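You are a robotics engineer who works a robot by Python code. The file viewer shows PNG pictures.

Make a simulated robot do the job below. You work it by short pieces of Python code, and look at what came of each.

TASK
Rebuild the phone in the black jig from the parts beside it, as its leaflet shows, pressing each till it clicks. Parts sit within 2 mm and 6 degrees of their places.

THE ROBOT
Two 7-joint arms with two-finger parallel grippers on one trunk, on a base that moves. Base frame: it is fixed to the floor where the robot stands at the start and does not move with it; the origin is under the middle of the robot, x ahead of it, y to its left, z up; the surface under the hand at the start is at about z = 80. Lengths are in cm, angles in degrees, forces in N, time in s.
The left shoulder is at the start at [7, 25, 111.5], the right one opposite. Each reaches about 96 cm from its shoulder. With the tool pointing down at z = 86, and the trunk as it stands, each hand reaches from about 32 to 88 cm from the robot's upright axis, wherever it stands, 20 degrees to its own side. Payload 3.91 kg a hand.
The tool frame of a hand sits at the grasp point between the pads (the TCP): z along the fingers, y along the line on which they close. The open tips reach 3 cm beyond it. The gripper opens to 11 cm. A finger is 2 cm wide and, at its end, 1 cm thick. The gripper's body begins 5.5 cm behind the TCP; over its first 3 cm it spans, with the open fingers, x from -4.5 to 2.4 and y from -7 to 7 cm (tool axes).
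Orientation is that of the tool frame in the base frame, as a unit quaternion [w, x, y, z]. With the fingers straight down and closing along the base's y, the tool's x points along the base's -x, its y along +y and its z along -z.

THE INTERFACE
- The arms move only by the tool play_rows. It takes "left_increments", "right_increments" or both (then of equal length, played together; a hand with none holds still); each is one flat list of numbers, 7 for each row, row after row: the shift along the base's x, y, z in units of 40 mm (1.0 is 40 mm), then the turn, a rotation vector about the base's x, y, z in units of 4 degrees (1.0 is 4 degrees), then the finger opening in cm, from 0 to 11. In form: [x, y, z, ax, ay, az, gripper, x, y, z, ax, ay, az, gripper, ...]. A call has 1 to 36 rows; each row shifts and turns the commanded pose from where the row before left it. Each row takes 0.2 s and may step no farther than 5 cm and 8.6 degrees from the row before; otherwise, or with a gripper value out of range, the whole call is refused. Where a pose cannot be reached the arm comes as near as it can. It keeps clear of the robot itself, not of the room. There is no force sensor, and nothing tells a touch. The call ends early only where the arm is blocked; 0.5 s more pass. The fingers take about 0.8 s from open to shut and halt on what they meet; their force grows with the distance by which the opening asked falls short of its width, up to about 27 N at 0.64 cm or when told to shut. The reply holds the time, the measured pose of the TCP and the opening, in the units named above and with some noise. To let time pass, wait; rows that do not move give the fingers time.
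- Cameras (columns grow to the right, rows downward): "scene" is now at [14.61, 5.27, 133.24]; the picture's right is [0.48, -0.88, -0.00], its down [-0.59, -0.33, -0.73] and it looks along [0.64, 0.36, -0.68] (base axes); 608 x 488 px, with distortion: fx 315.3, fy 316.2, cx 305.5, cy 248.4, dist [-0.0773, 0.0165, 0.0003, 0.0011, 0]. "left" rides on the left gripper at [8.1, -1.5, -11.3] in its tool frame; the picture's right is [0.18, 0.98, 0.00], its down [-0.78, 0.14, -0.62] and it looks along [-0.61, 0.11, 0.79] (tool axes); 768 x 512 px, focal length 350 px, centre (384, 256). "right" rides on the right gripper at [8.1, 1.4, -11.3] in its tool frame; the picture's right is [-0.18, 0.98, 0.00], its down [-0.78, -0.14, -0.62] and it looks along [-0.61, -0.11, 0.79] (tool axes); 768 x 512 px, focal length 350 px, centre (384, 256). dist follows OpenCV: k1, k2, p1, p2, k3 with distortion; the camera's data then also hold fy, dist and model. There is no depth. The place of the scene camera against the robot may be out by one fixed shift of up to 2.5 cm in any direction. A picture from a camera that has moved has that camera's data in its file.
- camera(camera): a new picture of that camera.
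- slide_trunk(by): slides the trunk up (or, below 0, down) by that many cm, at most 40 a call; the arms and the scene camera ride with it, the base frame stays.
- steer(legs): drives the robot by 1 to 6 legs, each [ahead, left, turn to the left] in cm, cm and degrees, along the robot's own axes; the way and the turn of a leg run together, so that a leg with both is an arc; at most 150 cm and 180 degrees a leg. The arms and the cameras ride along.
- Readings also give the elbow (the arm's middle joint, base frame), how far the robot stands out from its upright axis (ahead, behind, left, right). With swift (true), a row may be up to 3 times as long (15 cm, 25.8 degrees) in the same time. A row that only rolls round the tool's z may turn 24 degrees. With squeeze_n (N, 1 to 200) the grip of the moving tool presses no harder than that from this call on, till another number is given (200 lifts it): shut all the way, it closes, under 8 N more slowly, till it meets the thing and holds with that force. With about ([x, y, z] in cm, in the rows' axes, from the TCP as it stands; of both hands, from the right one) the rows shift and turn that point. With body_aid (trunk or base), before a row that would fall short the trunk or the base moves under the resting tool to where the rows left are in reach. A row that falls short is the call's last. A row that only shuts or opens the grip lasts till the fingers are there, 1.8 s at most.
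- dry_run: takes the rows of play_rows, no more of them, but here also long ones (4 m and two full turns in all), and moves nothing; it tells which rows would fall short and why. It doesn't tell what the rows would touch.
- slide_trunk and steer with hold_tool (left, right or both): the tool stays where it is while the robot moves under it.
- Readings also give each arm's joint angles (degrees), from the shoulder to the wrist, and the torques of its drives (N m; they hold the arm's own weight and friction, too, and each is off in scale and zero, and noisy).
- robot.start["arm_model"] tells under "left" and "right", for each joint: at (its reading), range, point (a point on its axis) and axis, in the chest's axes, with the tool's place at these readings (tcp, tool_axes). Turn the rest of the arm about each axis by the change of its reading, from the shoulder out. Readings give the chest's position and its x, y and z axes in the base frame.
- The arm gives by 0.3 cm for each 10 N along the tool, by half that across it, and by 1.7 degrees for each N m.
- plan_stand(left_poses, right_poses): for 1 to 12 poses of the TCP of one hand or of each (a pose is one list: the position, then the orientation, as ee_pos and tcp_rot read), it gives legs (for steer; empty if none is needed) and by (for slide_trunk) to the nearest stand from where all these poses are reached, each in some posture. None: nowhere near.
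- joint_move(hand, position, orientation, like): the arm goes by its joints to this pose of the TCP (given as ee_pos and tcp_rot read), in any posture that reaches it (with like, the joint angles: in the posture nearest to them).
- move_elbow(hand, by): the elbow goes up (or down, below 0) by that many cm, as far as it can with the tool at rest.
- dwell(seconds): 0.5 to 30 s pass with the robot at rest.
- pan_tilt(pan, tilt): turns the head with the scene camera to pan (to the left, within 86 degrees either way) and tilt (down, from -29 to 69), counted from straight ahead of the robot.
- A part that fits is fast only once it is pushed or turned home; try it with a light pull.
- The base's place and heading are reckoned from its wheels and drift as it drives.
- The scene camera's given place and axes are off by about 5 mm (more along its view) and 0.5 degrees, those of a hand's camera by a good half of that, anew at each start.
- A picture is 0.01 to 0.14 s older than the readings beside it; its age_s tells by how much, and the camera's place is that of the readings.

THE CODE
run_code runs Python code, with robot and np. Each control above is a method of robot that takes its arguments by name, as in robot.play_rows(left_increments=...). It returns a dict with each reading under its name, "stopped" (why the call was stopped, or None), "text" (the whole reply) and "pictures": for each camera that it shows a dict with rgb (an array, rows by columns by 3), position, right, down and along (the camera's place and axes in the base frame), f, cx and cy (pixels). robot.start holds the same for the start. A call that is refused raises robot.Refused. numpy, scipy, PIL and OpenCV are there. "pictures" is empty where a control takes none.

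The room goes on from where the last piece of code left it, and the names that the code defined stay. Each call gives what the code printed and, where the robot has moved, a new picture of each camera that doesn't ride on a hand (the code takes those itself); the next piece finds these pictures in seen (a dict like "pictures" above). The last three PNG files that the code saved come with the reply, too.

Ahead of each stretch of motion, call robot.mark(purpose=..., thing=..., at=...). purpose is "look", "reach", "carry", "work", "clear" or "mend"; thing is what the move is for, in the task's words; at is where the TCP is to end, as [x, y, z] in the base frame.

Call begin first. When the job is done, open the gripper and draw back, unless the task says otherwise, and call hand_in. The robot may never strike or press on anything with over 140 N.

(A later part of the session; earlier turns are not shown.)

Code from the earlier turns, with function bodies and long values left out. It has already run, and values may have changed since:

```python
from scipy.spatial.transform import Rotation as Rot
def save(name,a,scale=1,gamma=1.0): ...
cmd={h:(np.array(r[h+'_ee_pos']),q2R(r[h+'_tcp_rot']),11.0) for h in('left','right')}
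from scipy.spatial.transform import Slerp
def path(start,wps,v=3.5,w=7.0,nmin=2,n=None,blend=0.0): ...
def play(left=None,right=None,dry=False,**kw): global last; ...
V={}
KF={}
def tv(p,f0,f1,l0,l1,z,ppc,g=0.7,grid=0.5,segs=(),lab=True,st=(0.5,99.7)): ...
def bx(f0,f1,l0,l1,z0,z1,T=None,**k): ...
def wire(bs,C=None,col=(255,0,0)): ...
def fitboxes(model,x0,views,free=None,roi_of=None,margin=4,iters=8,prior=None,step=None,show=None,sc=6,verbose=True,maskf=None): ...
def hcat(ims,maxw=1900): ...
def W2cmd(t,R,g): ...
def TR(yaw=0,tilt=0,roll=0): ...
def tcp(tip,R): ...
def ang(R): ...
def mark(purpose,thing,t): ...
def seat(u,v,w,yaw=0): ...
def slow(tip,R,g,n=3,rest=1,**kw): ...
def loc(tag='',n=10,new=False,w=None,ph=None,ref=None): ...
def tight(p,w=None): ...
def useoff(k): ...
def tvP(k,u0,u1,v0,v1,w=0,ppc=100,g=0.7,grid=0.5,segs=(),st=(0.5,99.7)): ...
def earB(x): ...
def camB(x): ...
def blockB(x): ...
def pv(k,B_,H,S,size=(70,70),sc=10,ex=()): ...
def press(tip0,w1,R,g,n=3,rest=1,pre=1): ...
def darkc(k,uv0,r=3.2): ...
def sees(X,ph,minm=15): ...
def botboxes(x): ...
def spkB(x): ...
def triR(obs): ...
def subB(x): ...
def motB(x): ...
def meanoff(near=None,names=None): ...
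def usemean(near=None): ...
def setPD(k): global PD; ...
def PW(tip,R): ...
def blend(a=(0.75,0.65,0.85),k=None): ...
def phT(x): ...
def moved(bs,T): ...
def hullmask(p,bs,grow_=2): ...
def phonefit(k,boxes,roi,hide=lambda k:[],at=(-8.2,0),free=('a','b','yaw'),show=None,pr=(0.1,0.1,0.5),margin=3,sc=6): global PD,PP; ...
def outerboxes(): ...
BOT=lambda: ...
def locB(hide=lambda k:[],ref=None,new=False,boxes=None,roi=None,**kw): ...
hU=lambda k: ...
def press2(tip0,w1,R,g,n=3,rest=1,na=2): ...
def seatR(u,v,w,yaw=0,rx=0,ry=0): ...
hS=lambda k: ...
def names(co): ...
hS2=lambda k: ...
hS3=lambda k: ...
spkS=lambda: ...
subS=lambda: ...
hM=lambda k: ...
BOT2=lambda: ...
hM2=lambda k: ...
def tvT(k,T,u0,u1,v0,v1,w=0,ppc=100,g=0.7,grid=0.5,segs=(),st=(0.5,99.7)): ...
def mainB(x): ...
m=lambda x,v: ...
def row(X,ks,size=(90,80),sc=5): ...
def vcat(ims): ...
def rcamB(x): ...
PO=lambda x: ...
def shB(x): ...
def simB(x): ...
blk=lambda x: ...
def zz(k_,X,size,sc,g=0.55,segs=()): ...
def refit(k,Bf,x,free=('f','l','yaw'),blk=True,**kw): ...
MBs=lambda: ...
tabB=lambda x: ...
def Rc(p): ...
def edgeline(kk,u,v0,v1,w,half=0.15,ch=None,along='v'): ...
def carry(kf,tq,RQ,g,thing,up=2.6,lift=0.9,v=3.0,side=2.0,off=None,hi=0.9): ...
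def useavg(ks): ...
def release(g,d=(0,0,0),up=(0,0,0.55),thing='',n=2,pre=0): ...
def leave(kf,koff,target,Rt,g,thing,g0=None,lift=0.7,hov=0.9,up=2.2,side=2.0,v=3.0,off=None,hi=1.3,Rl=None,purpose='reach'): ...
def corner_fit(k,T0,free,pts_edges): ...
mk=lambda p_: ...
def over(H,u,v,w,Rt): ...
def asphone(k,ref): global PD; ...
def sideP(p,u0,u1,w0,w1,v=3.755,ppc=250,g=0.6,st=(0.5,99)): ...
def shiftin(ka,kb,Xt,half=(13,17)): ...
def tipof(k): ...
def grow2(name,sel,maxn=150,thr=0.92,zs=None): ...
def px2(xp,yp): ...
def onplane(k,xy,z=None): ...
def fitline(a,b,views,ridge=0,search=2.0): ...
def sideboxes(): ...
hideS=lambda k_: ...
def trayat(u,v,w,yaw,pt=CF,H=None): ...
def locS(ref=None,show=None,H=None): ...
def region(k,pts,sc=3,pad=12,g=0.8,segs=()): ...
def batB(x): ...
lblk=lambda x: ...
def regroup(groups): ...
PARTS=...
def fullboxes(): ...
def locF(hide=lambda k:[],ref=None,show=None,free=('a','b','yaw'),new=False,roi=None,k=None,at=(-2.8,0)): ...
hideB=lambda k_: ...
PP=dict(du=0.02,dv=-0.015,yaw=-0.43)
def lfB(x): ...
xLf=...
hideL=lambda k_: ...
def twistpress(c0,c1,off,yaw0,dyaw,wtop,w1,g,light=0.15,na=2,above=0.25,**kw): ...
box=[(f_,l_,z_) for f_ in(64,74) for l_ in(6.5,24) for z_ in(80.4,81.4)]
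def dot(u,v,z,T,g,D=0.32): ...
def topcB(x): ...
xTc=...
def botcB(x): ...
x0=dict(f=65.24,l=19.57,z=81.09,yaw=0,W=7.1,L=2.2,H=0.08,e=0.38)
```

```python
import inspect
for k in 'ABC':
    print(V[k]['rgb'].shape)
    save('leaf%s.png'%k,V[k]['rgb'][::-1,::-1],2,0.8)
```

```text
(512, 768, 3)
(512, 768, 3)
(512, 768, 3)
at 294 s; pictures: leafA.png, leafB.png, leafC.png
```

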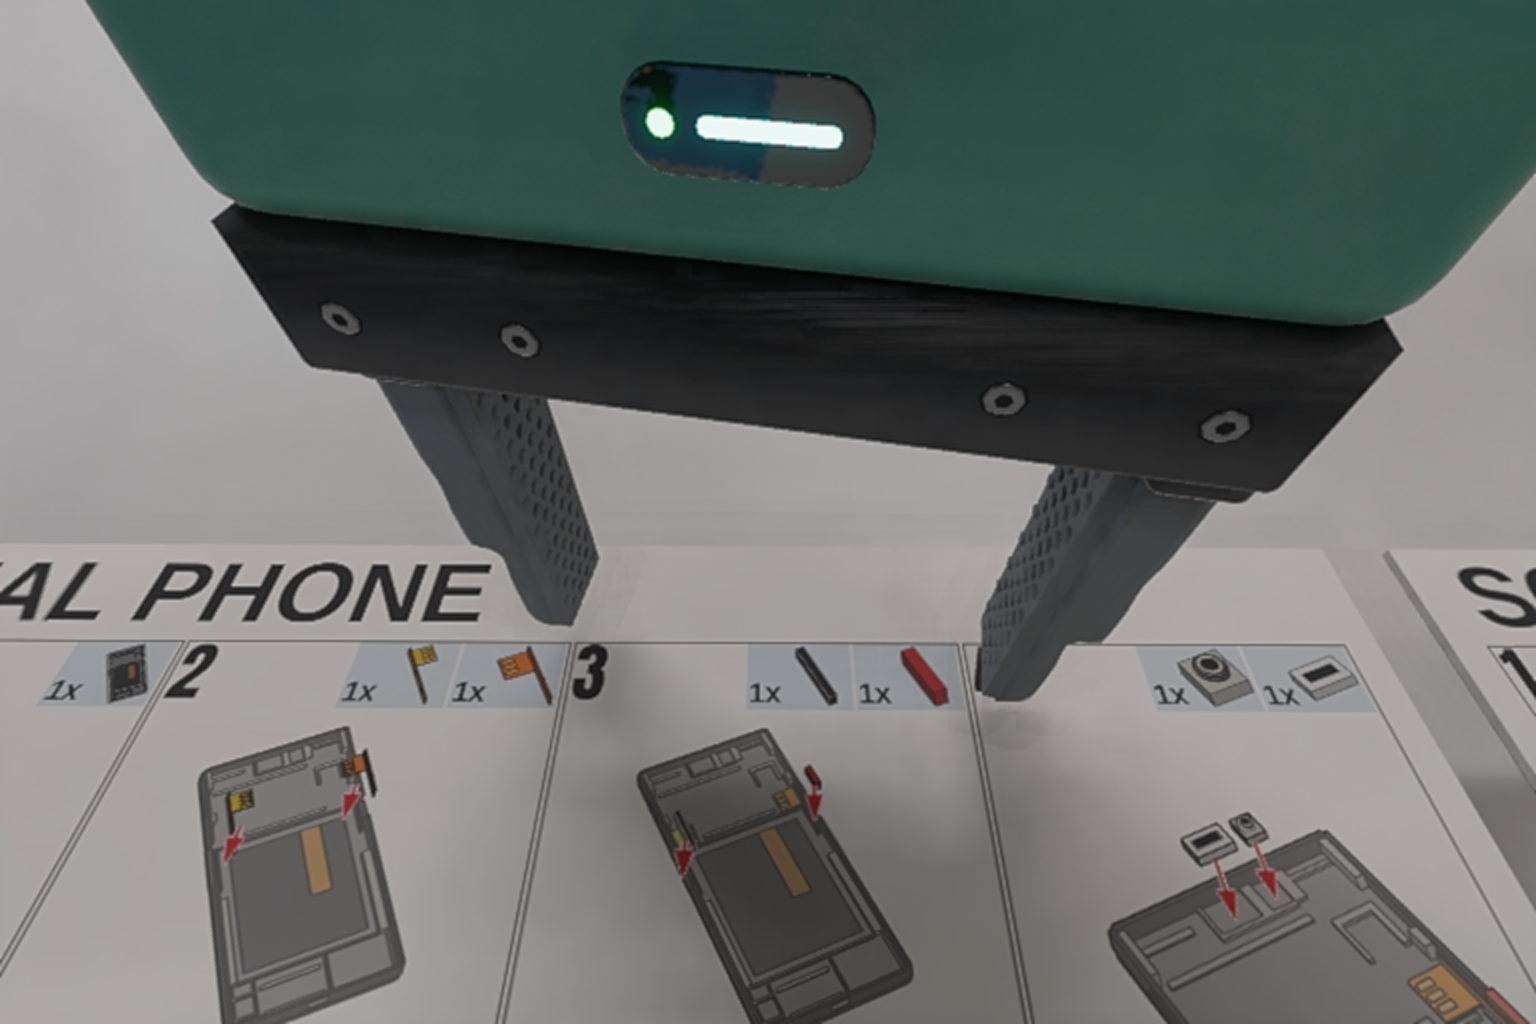

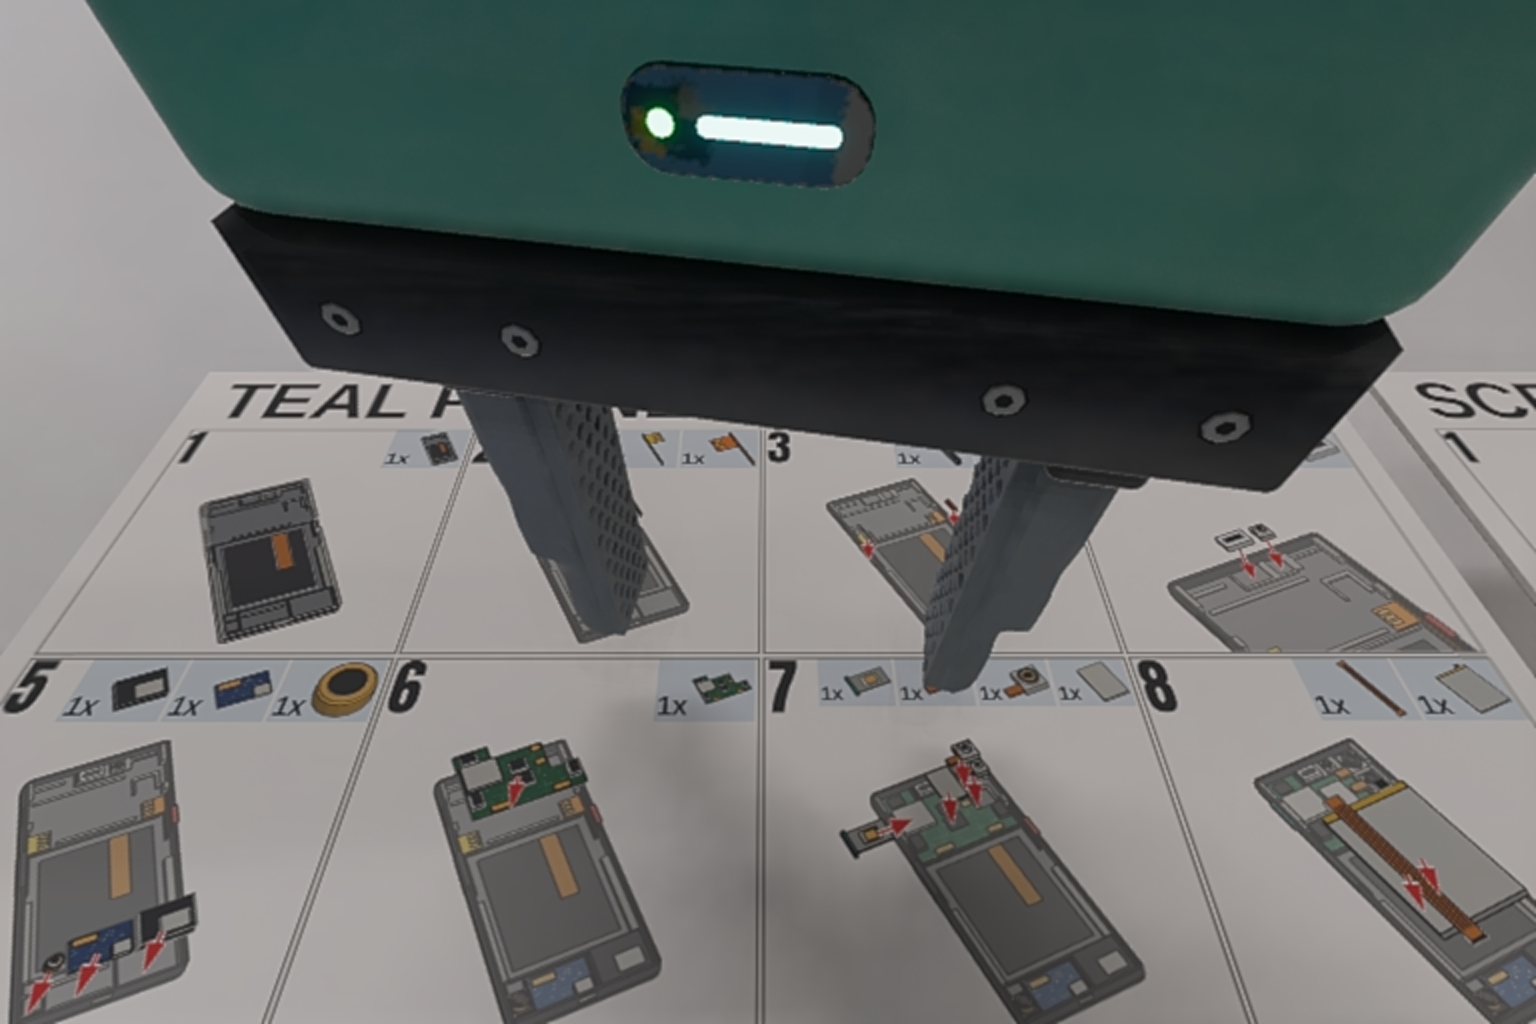

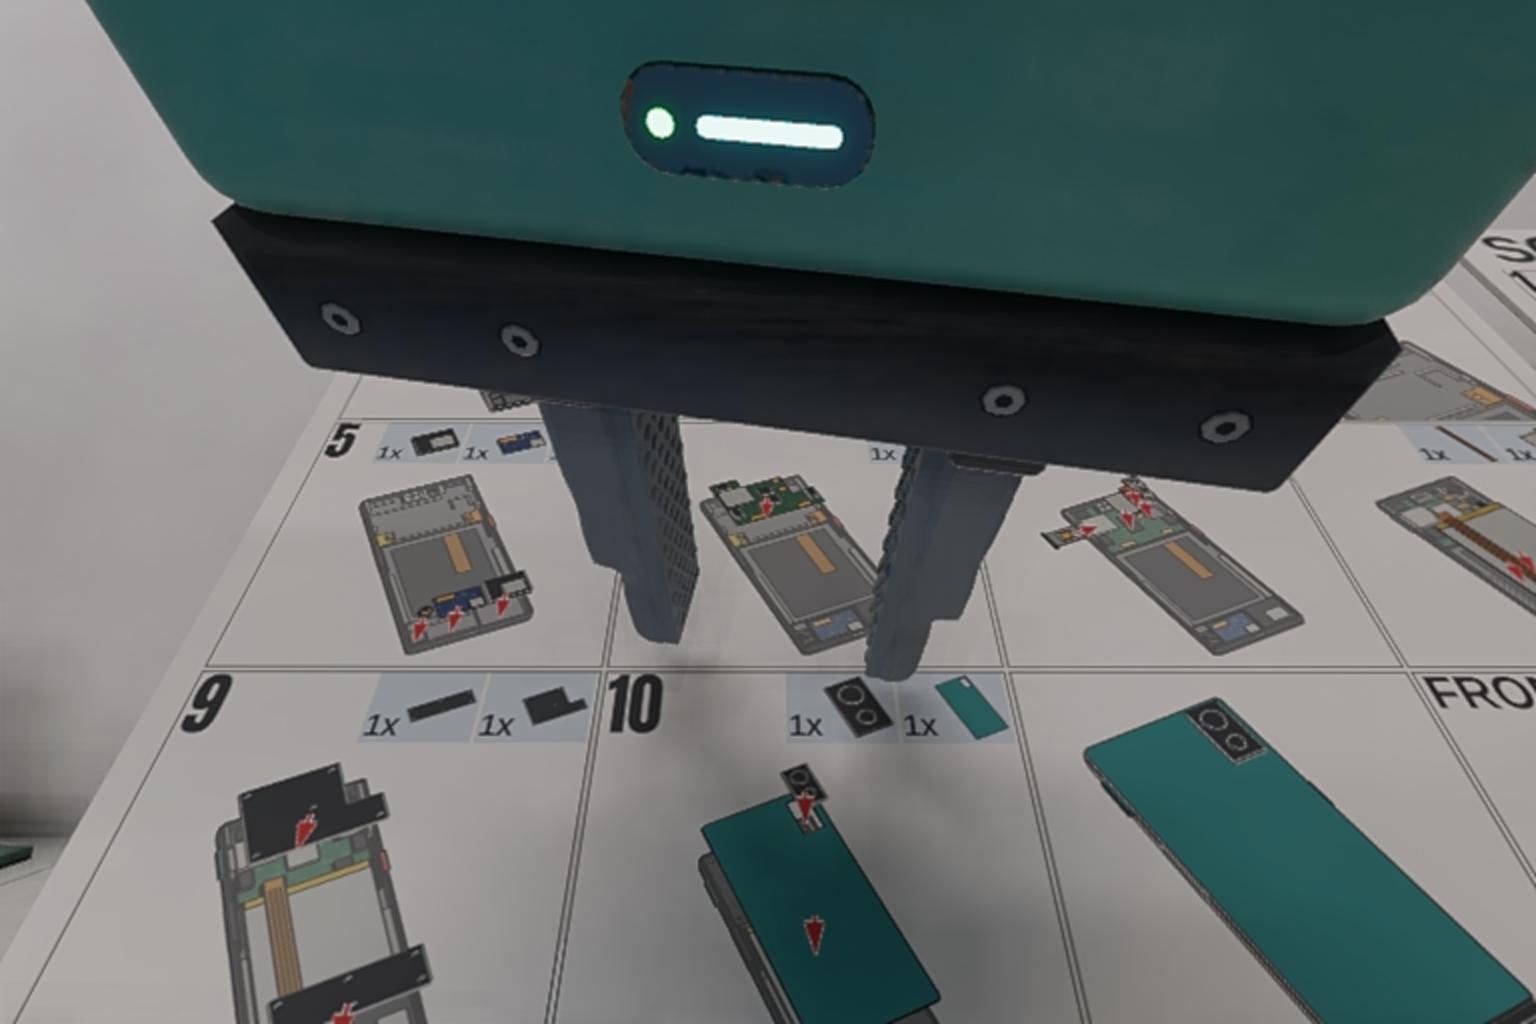

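```python
for k in ['k178','k179','k169','k121','k183','k184']:
    print(k,KF[k]['tip'].round(2),ang(KF[k]['R']).round(1),KF[k]['w'])
save('a.png',KF['k178']['rgb'][::-1,::-1],2,0.8)
save('b.png',KF['k183']['rgb'][::-1,::-1],2,0.8)
save('c.png',KF['k121']['rgb'][::-1,::-1],2,0.8)
```

```text
k178 [79.65  4.59 81.96] [ 0.  -0.1  0.2] 1.79
k179 [79.98  4.47 81.16] [-0.   0.1 -0.2] 1.51
k169 [79.75 10.54 82.01] [-0.2  0.2  0. ] 7.05
k121 [60.9   9.99 81.86] [4.  0.2 0. ] 6.96
k183 [ 68.74 -14.28  82.94] [-0.5 -0.6 -0.2] 1.49
k184 [ 68.54 -14.18  82.34] [-0.5  0.5 -0.1] 0.02
at 294 s; pictures: a.png, b.png, c.png
```

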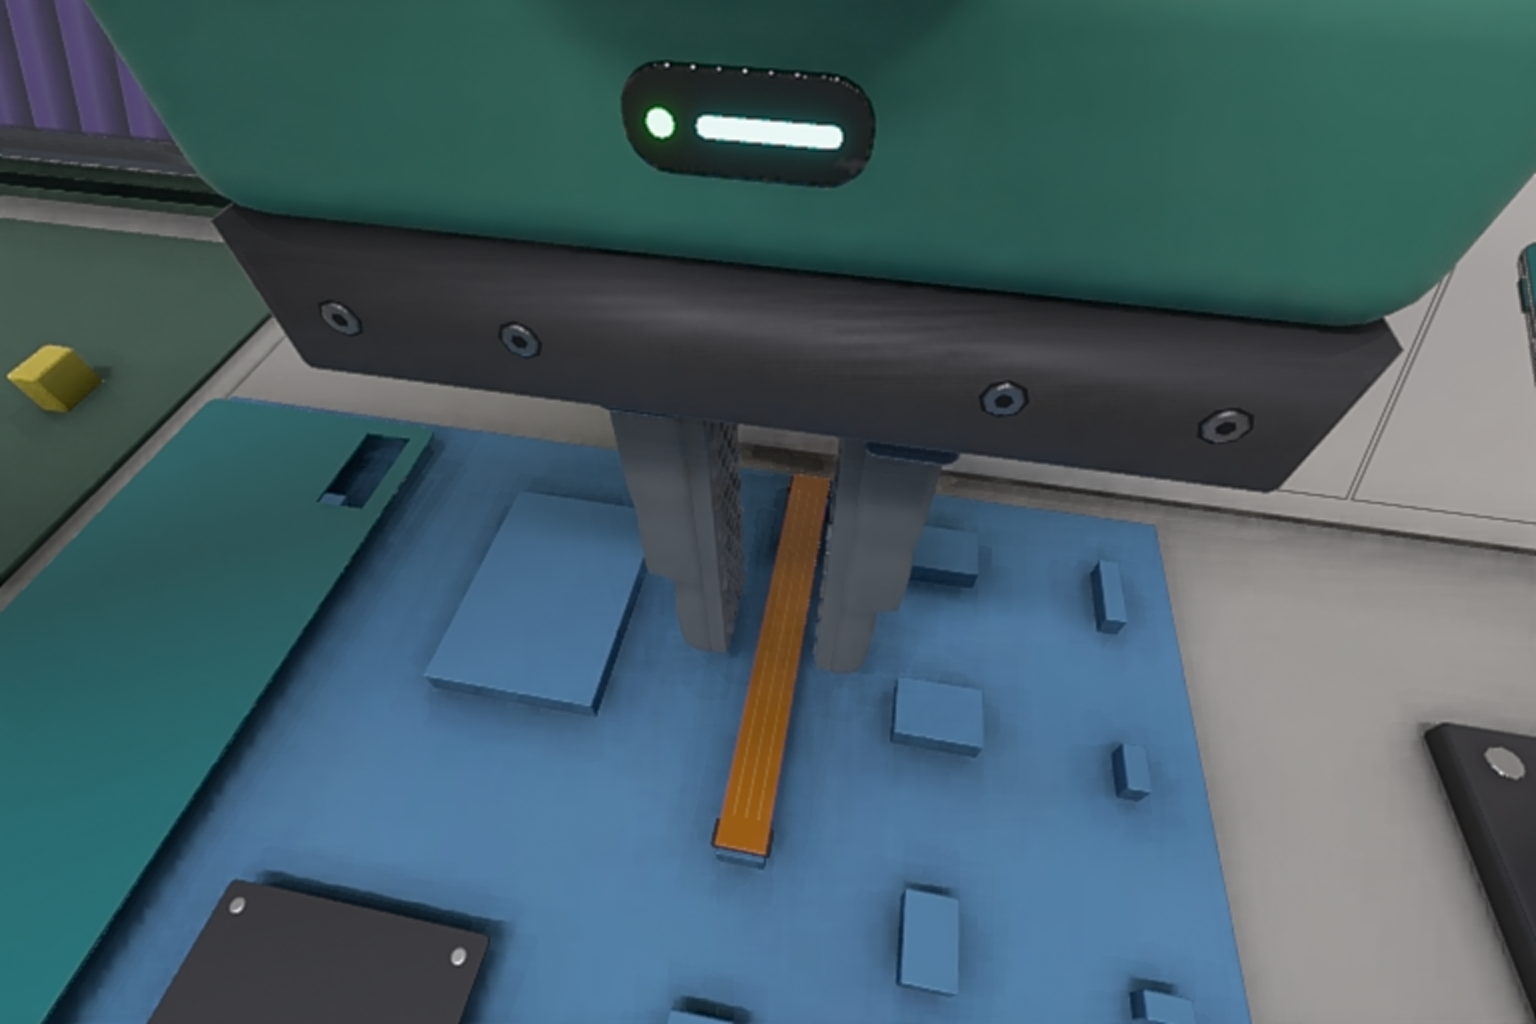

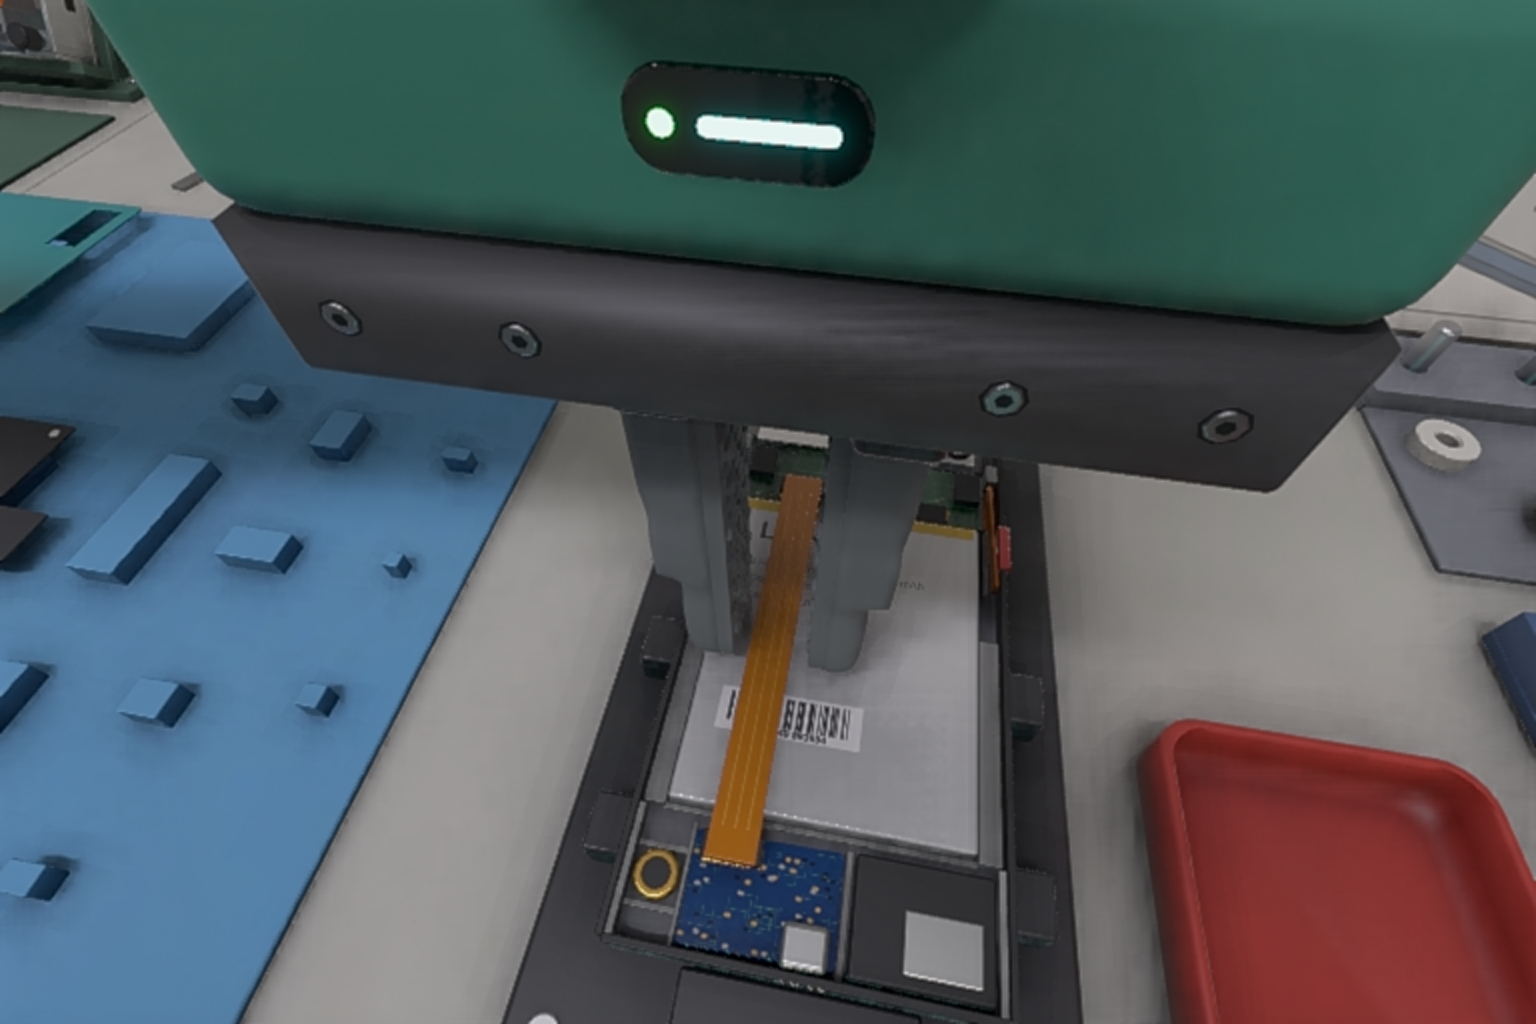

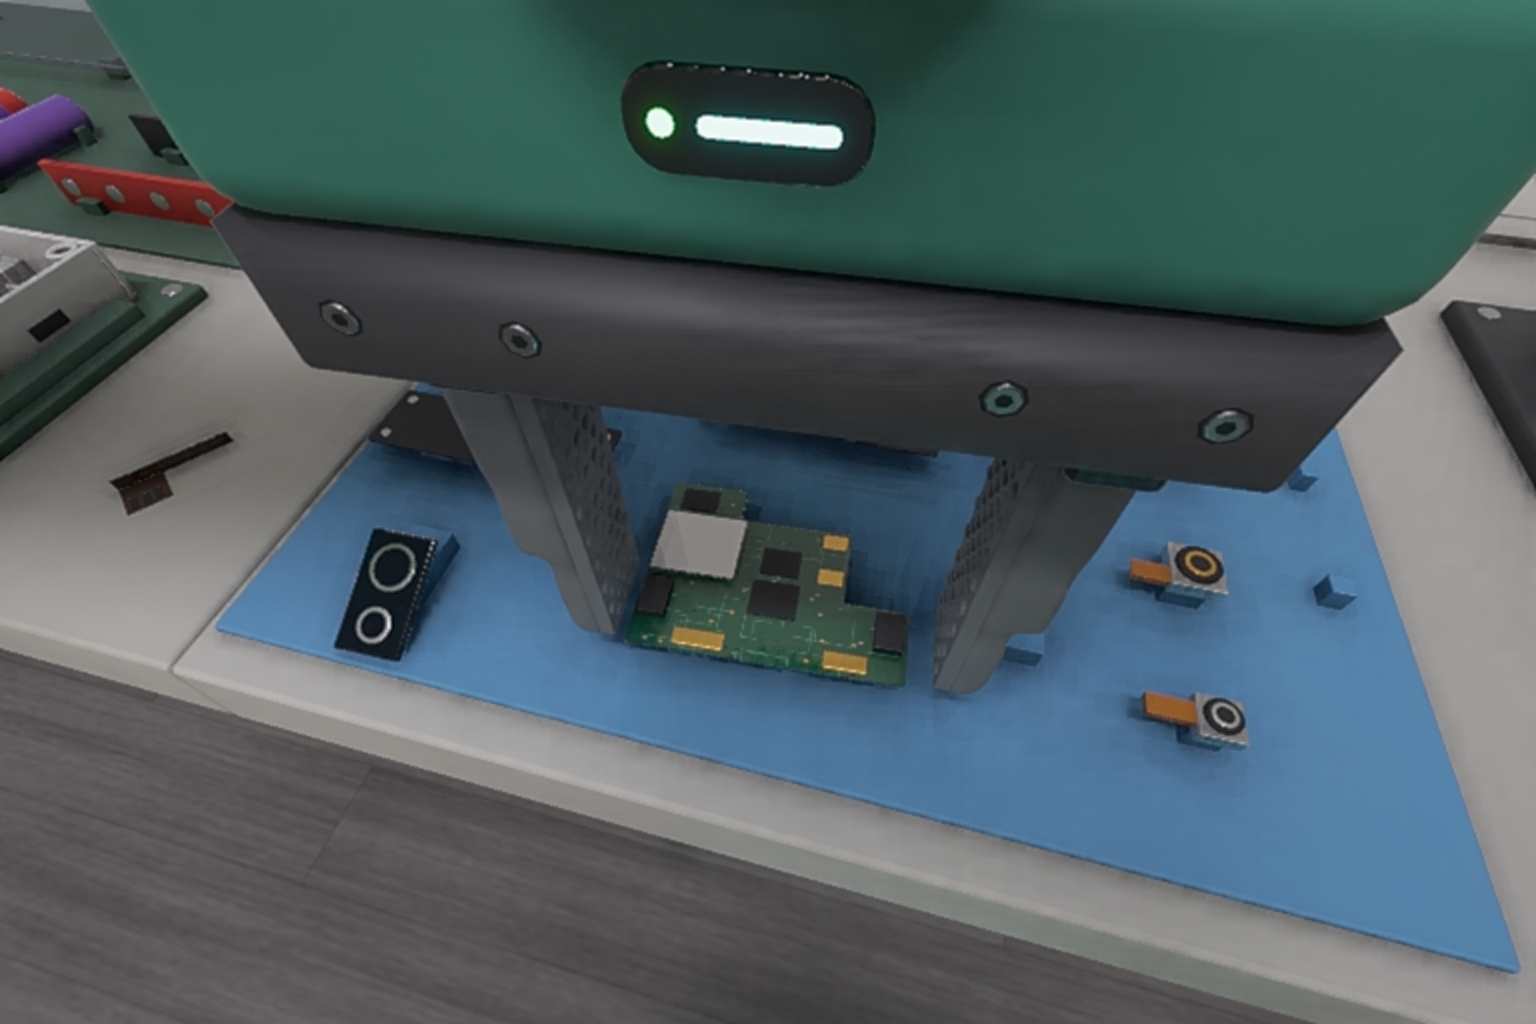

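```python
X=np.array([68.9,10.5,81.1])
print(sees(X,False))
print(sees(np.array([65.2,19.6,81.1]),False))
```

```text
[('M1', 23.9, [-2.0, -16.0, 17.0]), ('M2', 18.8, [-7.0, -7.0, 16.0]), ('k1', 17.2, [-7.0, -7.0, 14.0]), ('k2', 17.2, [-7.0, -6.0, 14.0]), ('k3', 17.1, [-7.0, -6.0, 14.0]), ('k4', 19.1, [-7.0, -7.0, 16.0]), ('k13', 24.3, [-14.0, -13.0, 14.0]), ('k14', 22.7, [-19.0, -8.0, 10.0]), ('k15', 22.1, [-19.0, -8.0, 9.0]), ('k16', 22.2, [-19.0, -8.0, 9.0]), ('k17', 23.2, [-18.0, -9.0, 11.0]), ('k18', 22.7, [-19.0, -8.0, 10.0]), ('k19', 21.8, [-19.0, -6.0, 9.0]), ('k20', 21.8, [-19.0, -6.0, 9.0]), ('k68', 22.6, [-1.0, -18.0, 14.0]), ('k69', 22.2, [-1.0, -18.0, 14.0]), ('k78', 22.3, [-7.0, -15.0, 15.0]), ('k79', 22.0, [-7.0, -15.0, 14.0]), ('k80', 21.9, [-7.0, -15.0, 14.0]), ('k81', 21.8, [-8.0, -15.0, 14.0]), ('k82', 22.0, [-8.0, -15.0, 14.0]), ('k83', 22.0, [-8.0, -15.0, 14.0]), ('k93', 32.0, [-12.0, -24.0, 18.0]), ('k94', 33.6, [-13.0, -27.0, 16.0]), ('k95', 33.4, [-13.0, -27.0, 15.0]), ('k96', 33.3, [-13.0, -27.0, 15.0]), ('k97', 33.6, [-13.0, -27.0, 16.0]), ('k110', 23.8, [-11.0, -15.0, 15.0]), ('k111', 23.2, [-10.0, -15.0, 14.0]), ('k112', 23.2, [-10.0, -15.0, 14.0]), ('k113', 33.7, [-13.0, -27.0, 15.0]), ('k114', 33.4, [-13.0, -27.0, 15.0]), ('k115', 33.4, [-13.0, -27.0, 15.0]), ('k116', 33.4, [-13.0, -27.0, 15.0]), ('k117', 32.8, [-13.0, -26.0, 16.0]), ('k118', 30.8, [-13.0, -23.0, 16.0]), ('k119', 30.7, [-13.0, -23.0, 15.0]), ('k120', 31.3, [-13.0, -23.0, 17.0])]
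[('M2', 22.9, [-3.0, -16.0, 16.0]), ('k1', 21.5, [-3.0, -16.0, 14.0]), ('k2', 21.4, [-3.0, -16.0, 14.0]), ('k3', 21.4, [-3.0, -16.0, 14.0]), ('k4', 23.3, [-3.0, -16.0, 16.0]), ('k14', 24.8, [-15.0, -17.0, 10.0]), ('k15', 24.1, [-15.0, -17.0, 9.0]), ('k16', 24.3, [-15.0, -17.0, 9.0]), ('k17', 25.6, [-15.0, -18.0, 11.0]), ('k18', 24.9, [-15.0, -17.0, 10.0]), ('k19', 23.3, [-15.0, -15.0, 9.0]), ('k20', 23.3, [-15.0, -15.0, 9.0])]
at 294 s; pictures: none, as the robot has not moved
```

```python
sg=wire(topcB(xTc)(PO(xTc)),KF['k1']['C'])
a=tv('k1',62,76,2,24,81.12,45,grid=1,segs=sg)
save('a.png',a)
b=tv('M2',58,76,2,25,81.12,45,grid=1)
save('b.png',b)
save('c.png',KF['k1']['rgb'][::-1,::-1],2,0.8)
```

```text
at 294 s; pictures: a.png, b.png, c.png
```

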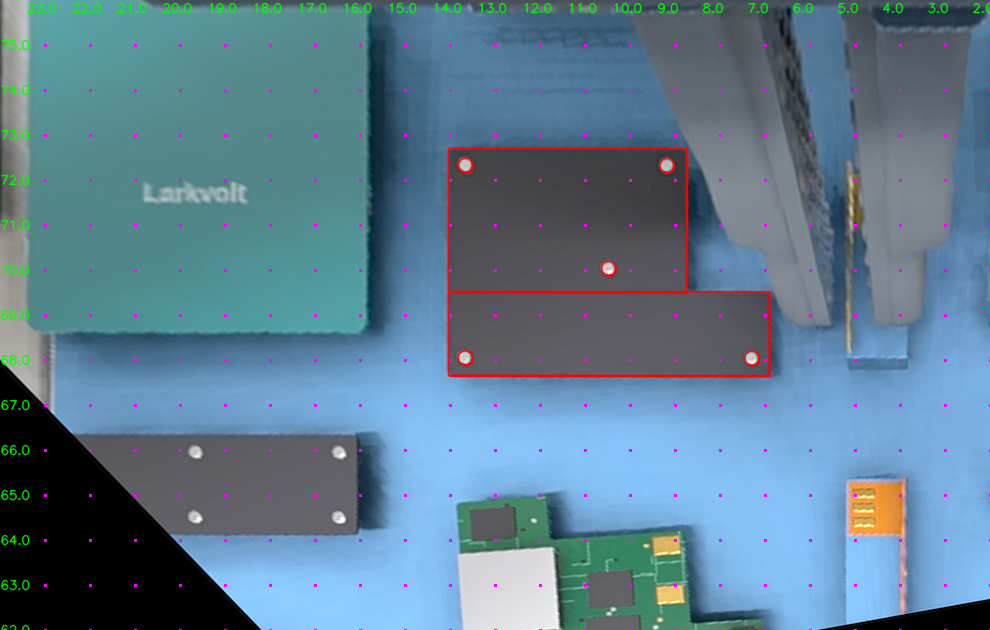

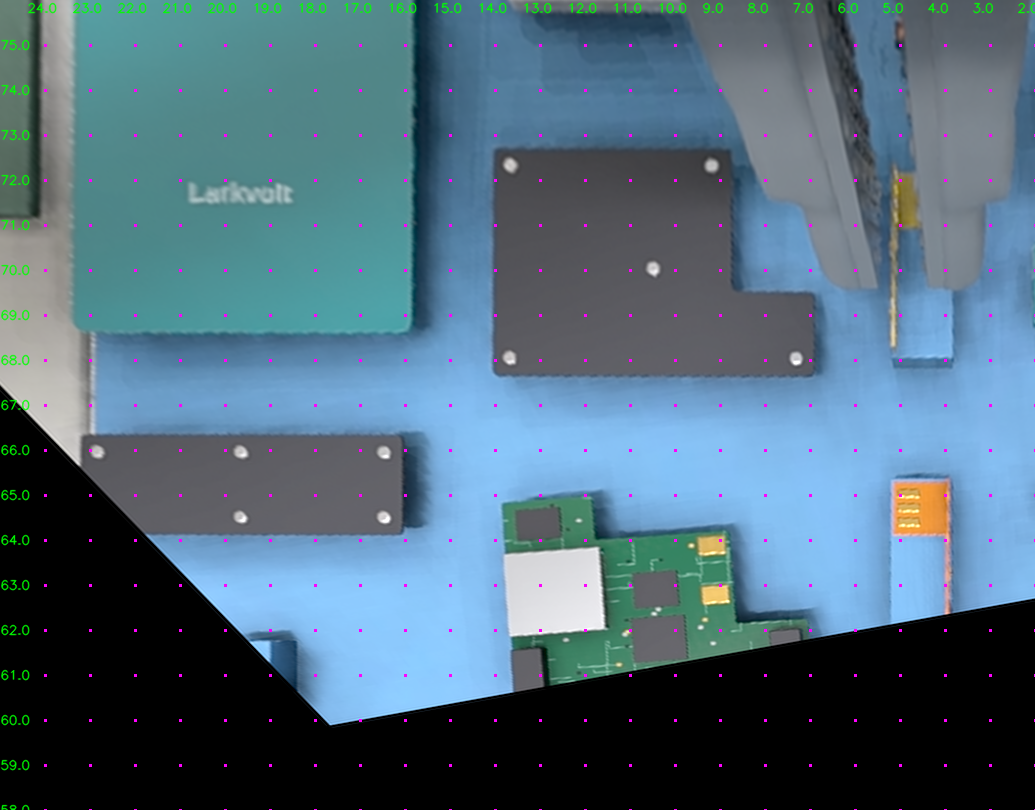

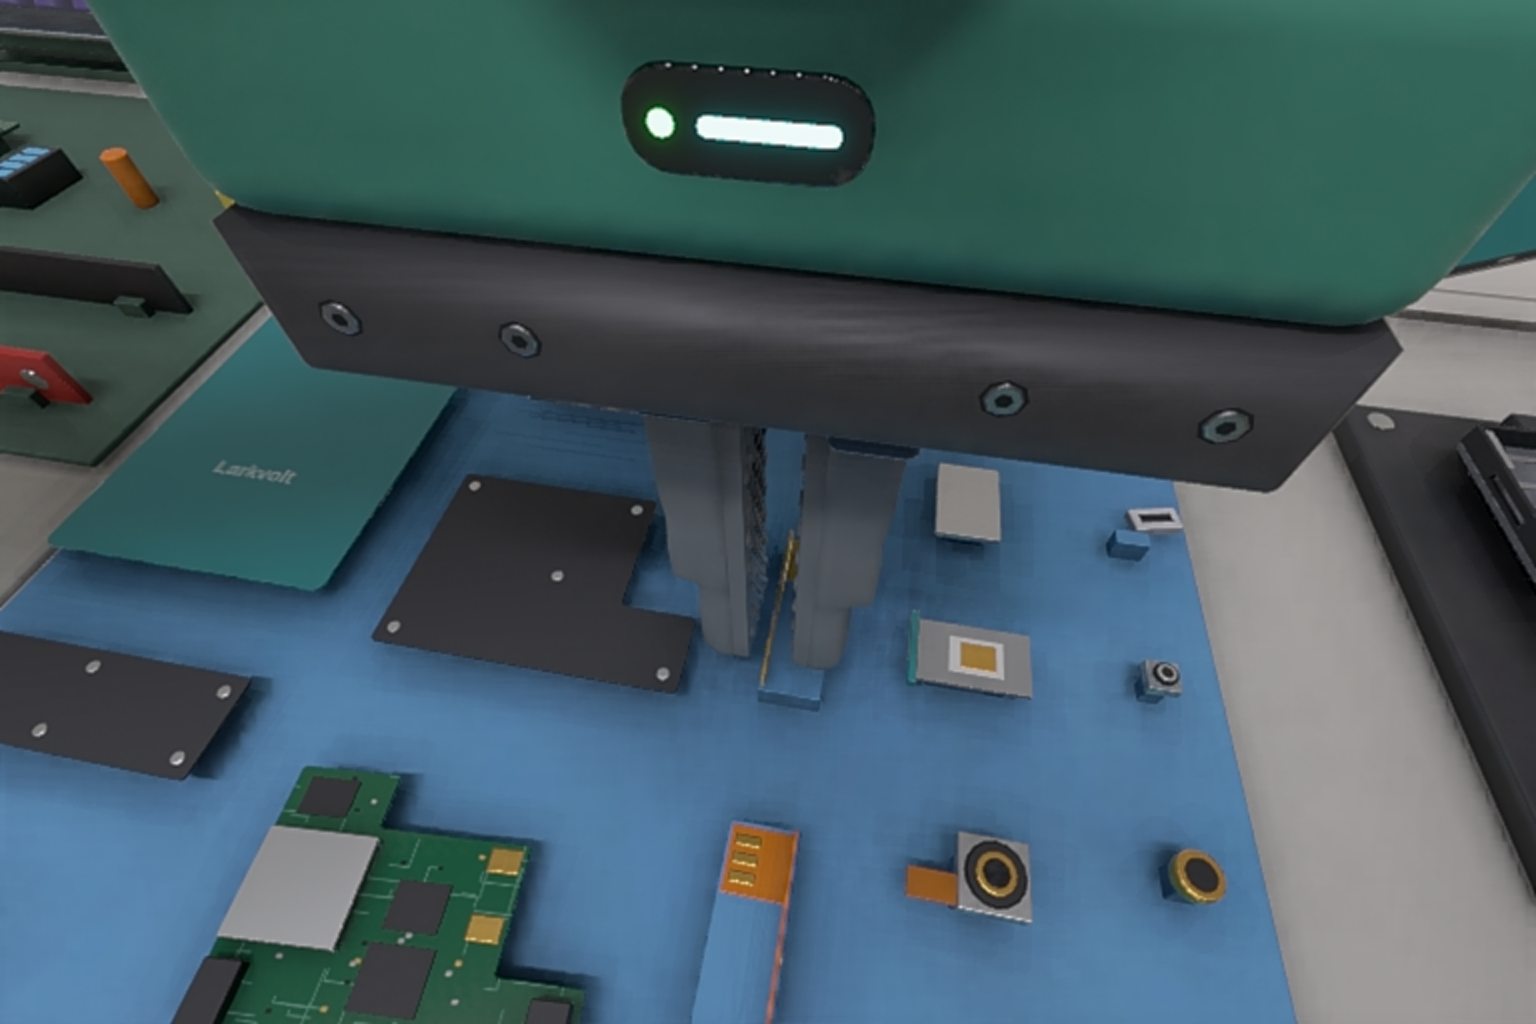

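```python
useoff('k183');t0=KF['k184']['tip'];R0=KF['k183']['R']
mark('clear','long flex cable',tcp(t0+[0,0.1,0.9],R0))
slow(t0+[0,0.1,0.9],R0,1.6,n=2,rest=0,squeeze_n=200)
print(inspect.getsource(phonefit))
k=locF(ref='k183',show='a.png')
print(k,PP)
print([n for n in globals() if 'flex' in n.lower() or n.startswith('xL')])
```

```text
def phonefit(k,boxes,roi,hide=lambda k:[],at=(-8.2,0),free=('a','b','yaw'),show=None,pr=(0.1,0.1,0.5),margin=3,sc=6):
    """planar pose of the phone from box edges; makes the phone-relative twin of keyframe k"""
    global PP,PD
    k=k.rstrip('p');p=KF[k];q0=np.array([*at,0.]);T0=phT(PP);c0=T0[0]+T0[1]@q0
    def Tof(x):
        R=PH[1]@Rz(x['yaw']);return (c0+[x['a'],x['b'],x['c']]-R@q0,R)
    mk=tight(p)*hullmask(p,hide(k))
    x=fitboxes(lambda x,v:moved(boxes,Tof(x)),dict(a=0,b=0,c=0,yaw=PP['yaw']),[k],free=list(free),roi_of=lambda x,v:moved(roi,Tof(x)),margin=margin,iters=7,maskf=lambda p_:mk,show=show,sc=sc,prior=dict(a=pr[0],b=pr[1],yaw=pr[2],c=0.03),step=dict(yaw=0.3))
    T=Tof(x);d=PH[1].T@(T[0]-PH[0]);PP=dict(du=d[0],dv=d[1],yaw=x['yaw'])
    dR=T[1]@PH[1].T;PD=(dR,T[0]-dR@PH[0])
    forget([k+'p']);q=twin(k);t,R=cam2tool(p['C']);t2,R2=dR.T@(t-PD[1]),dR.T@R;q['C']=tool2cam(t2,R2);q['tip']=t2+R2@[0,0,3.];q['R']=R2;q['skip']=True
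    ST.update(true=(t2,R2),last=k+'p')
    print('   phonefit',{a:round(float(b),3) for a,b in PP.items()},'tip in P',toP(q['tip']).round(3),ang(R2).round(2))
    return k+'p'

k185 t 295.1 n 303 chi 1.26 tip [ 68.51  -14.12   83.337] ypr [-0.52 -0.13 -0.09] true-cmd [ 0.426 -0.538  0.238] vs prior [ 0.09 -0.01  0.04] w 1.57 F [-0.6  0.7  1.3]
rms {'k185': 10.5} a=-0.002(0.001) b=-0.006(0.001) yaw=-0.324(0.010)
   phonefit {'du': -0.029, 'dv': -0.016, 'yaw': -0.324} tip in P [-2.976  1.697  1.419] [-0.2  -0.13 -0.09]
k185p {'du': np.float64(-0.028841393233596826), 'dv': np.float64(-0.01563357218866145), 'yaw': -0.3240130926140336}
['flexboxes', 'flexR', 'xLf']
at 295 s; pictures: scene, a.png
```

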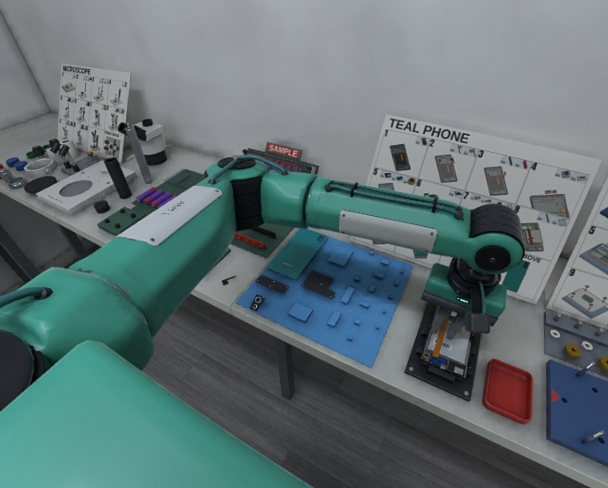

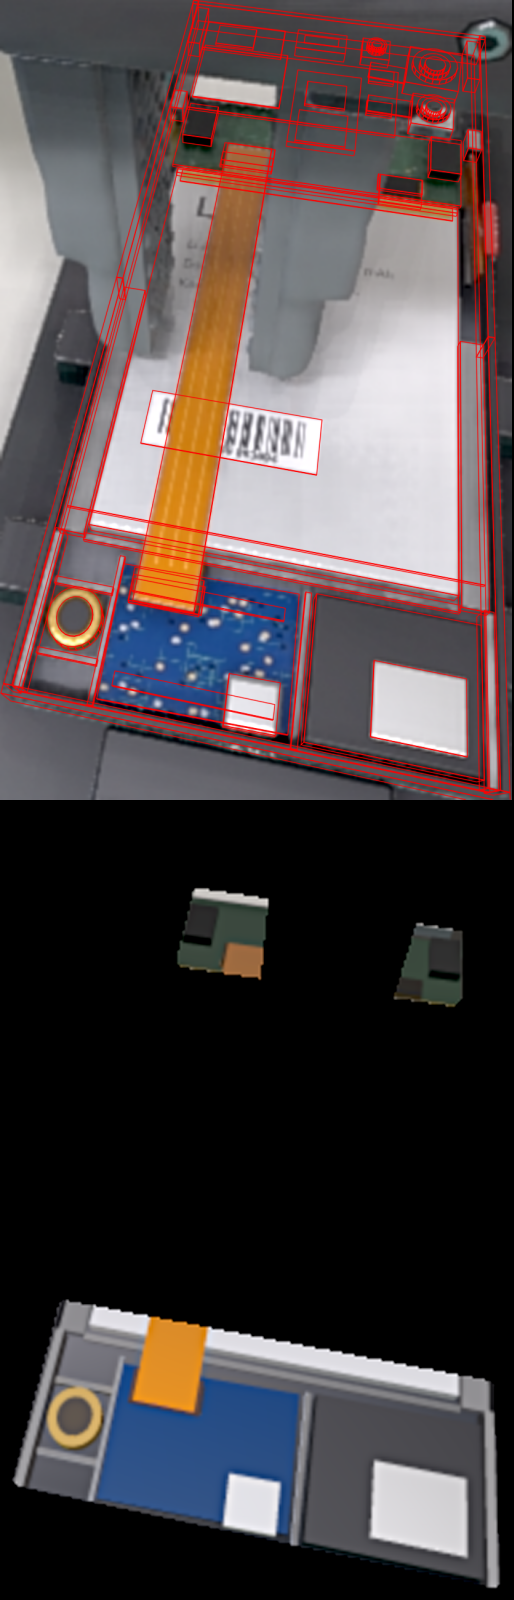

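```python
print(xLf)
ims=[]
for k in['k183p','k184p','k185p']:
    ims.append(vcat([tvP(k,1.2,2.9,0.6,2.6,0.44,170),tvP(k,-8.5,-6.6,0.6,2.6,0.44,170)]))
save('a.png',hcat(ims))
cands=[n for n,f in globals().items() if callable(f) and n.lower().startswith('l') and n.endswith('B')];print(cands)
```

```text
{'f': 79.84737170003223, 'l': 4.524499673852677, 'z': 81.09, 'yaw': 0.01618932288742587, 'rx': 0.0, 'ry': 0.4927598936137264, 'L': 9.813824707787724, 'W': 1.0044731690798172, 'H': 0.20554187500237261, 'th': 0.04, 'e': 0.008046064946267485, 'cl': 0.5006104014324129, 'cw': 1.1593134411167714, 'c0': 0.0, 'nf': 75.34361724616045, 'nL': 0.9035917385099584, 'ff': 84.20177274924303, 'pl': -0.014885392176659485, 'pW': 0.9138993603134852}
['locB', 'lfB']
at 295 s; pictures: a.png
```

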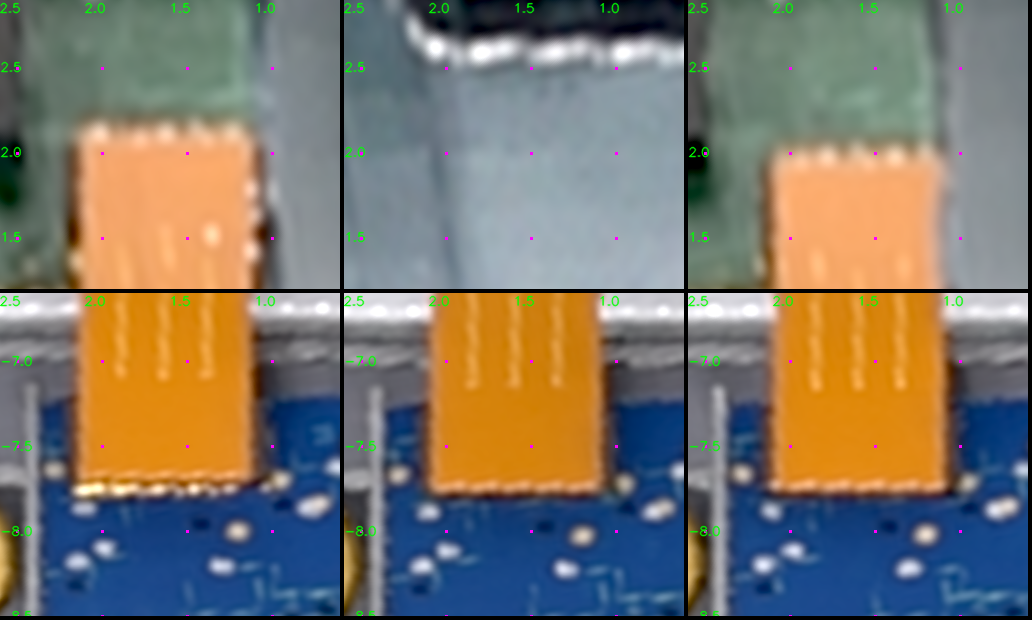

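```python
def hop(kf,target,Rt,g,thing,hov=0.9,up=1.5,side=2.0,v=3.0,off=None,hi=1.3,purpose='reach'):
    t0=KF[kf]['tip'];R0=KF[kf]['R'];c=cmd['left'];g0=c[2]
    mark(purpose,thing,tcp(target,Rt))
    useoff(kf)
    d=(target-t0)*[1,1,0];d/=np.linalg.norm(d);Rm=Slerp([0,1],Rot.from_matrix([R0,Rt]));Ra,Rb=Rm(0.1).as_matrix(),Rm(0.92).as_matrix()
    P1=W2cmd(tcp(t0+d*side+[0,0,up],Ra),Ra,g0+(g-g0)*0.15)
    if off is None: usemean(target)
    else: useavg(off)
    P2=W2cmd(tcp(target-d*side+[0,0,hov+hi],Rb),Rb,g);P3=W2cmd(tcp(target+[0,0,hov],Rt),Rt,g)
    ps=path(c,[P1,P2,P3],v=v)
    return play(ps+[ps[-1]],squeeze_n=200)
Tc=PO(xTc);tT=Tc[0]+Tc[1]@[1.25,0,-0.15];RT=TR(xTc['yaw'])
print(tT)
hop('k185',tT,RT,7.85,'top cover (step 9)',off=['k169','k170','k121','k122','k178'])
k=loc()
save('a.png',KF[k]['rgb'][::-1,::-1],2,0.8)
xT2=refit(k,topcB,xTc,free=('f','l','yaw'),blk=False,show='b.png')
```

```text
[68.90512004 10.46658152 80.94      ]
k186 t 298.1 n 49 chi 1.18 tip [69.061 10.473 81.652] ypr [0.22 0.46 0.07] true-cmd [ 0.286 -0.55  -0.033] vs prior [ 0.08 -0.23 -0.05] w 7.9 F 
rms {'k186': 5.0} f=67.653(0.001) l=10.479(0.001) yaw=-0.238(0.023)
at 298 s; pictures: scene, a.png, b.png
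```

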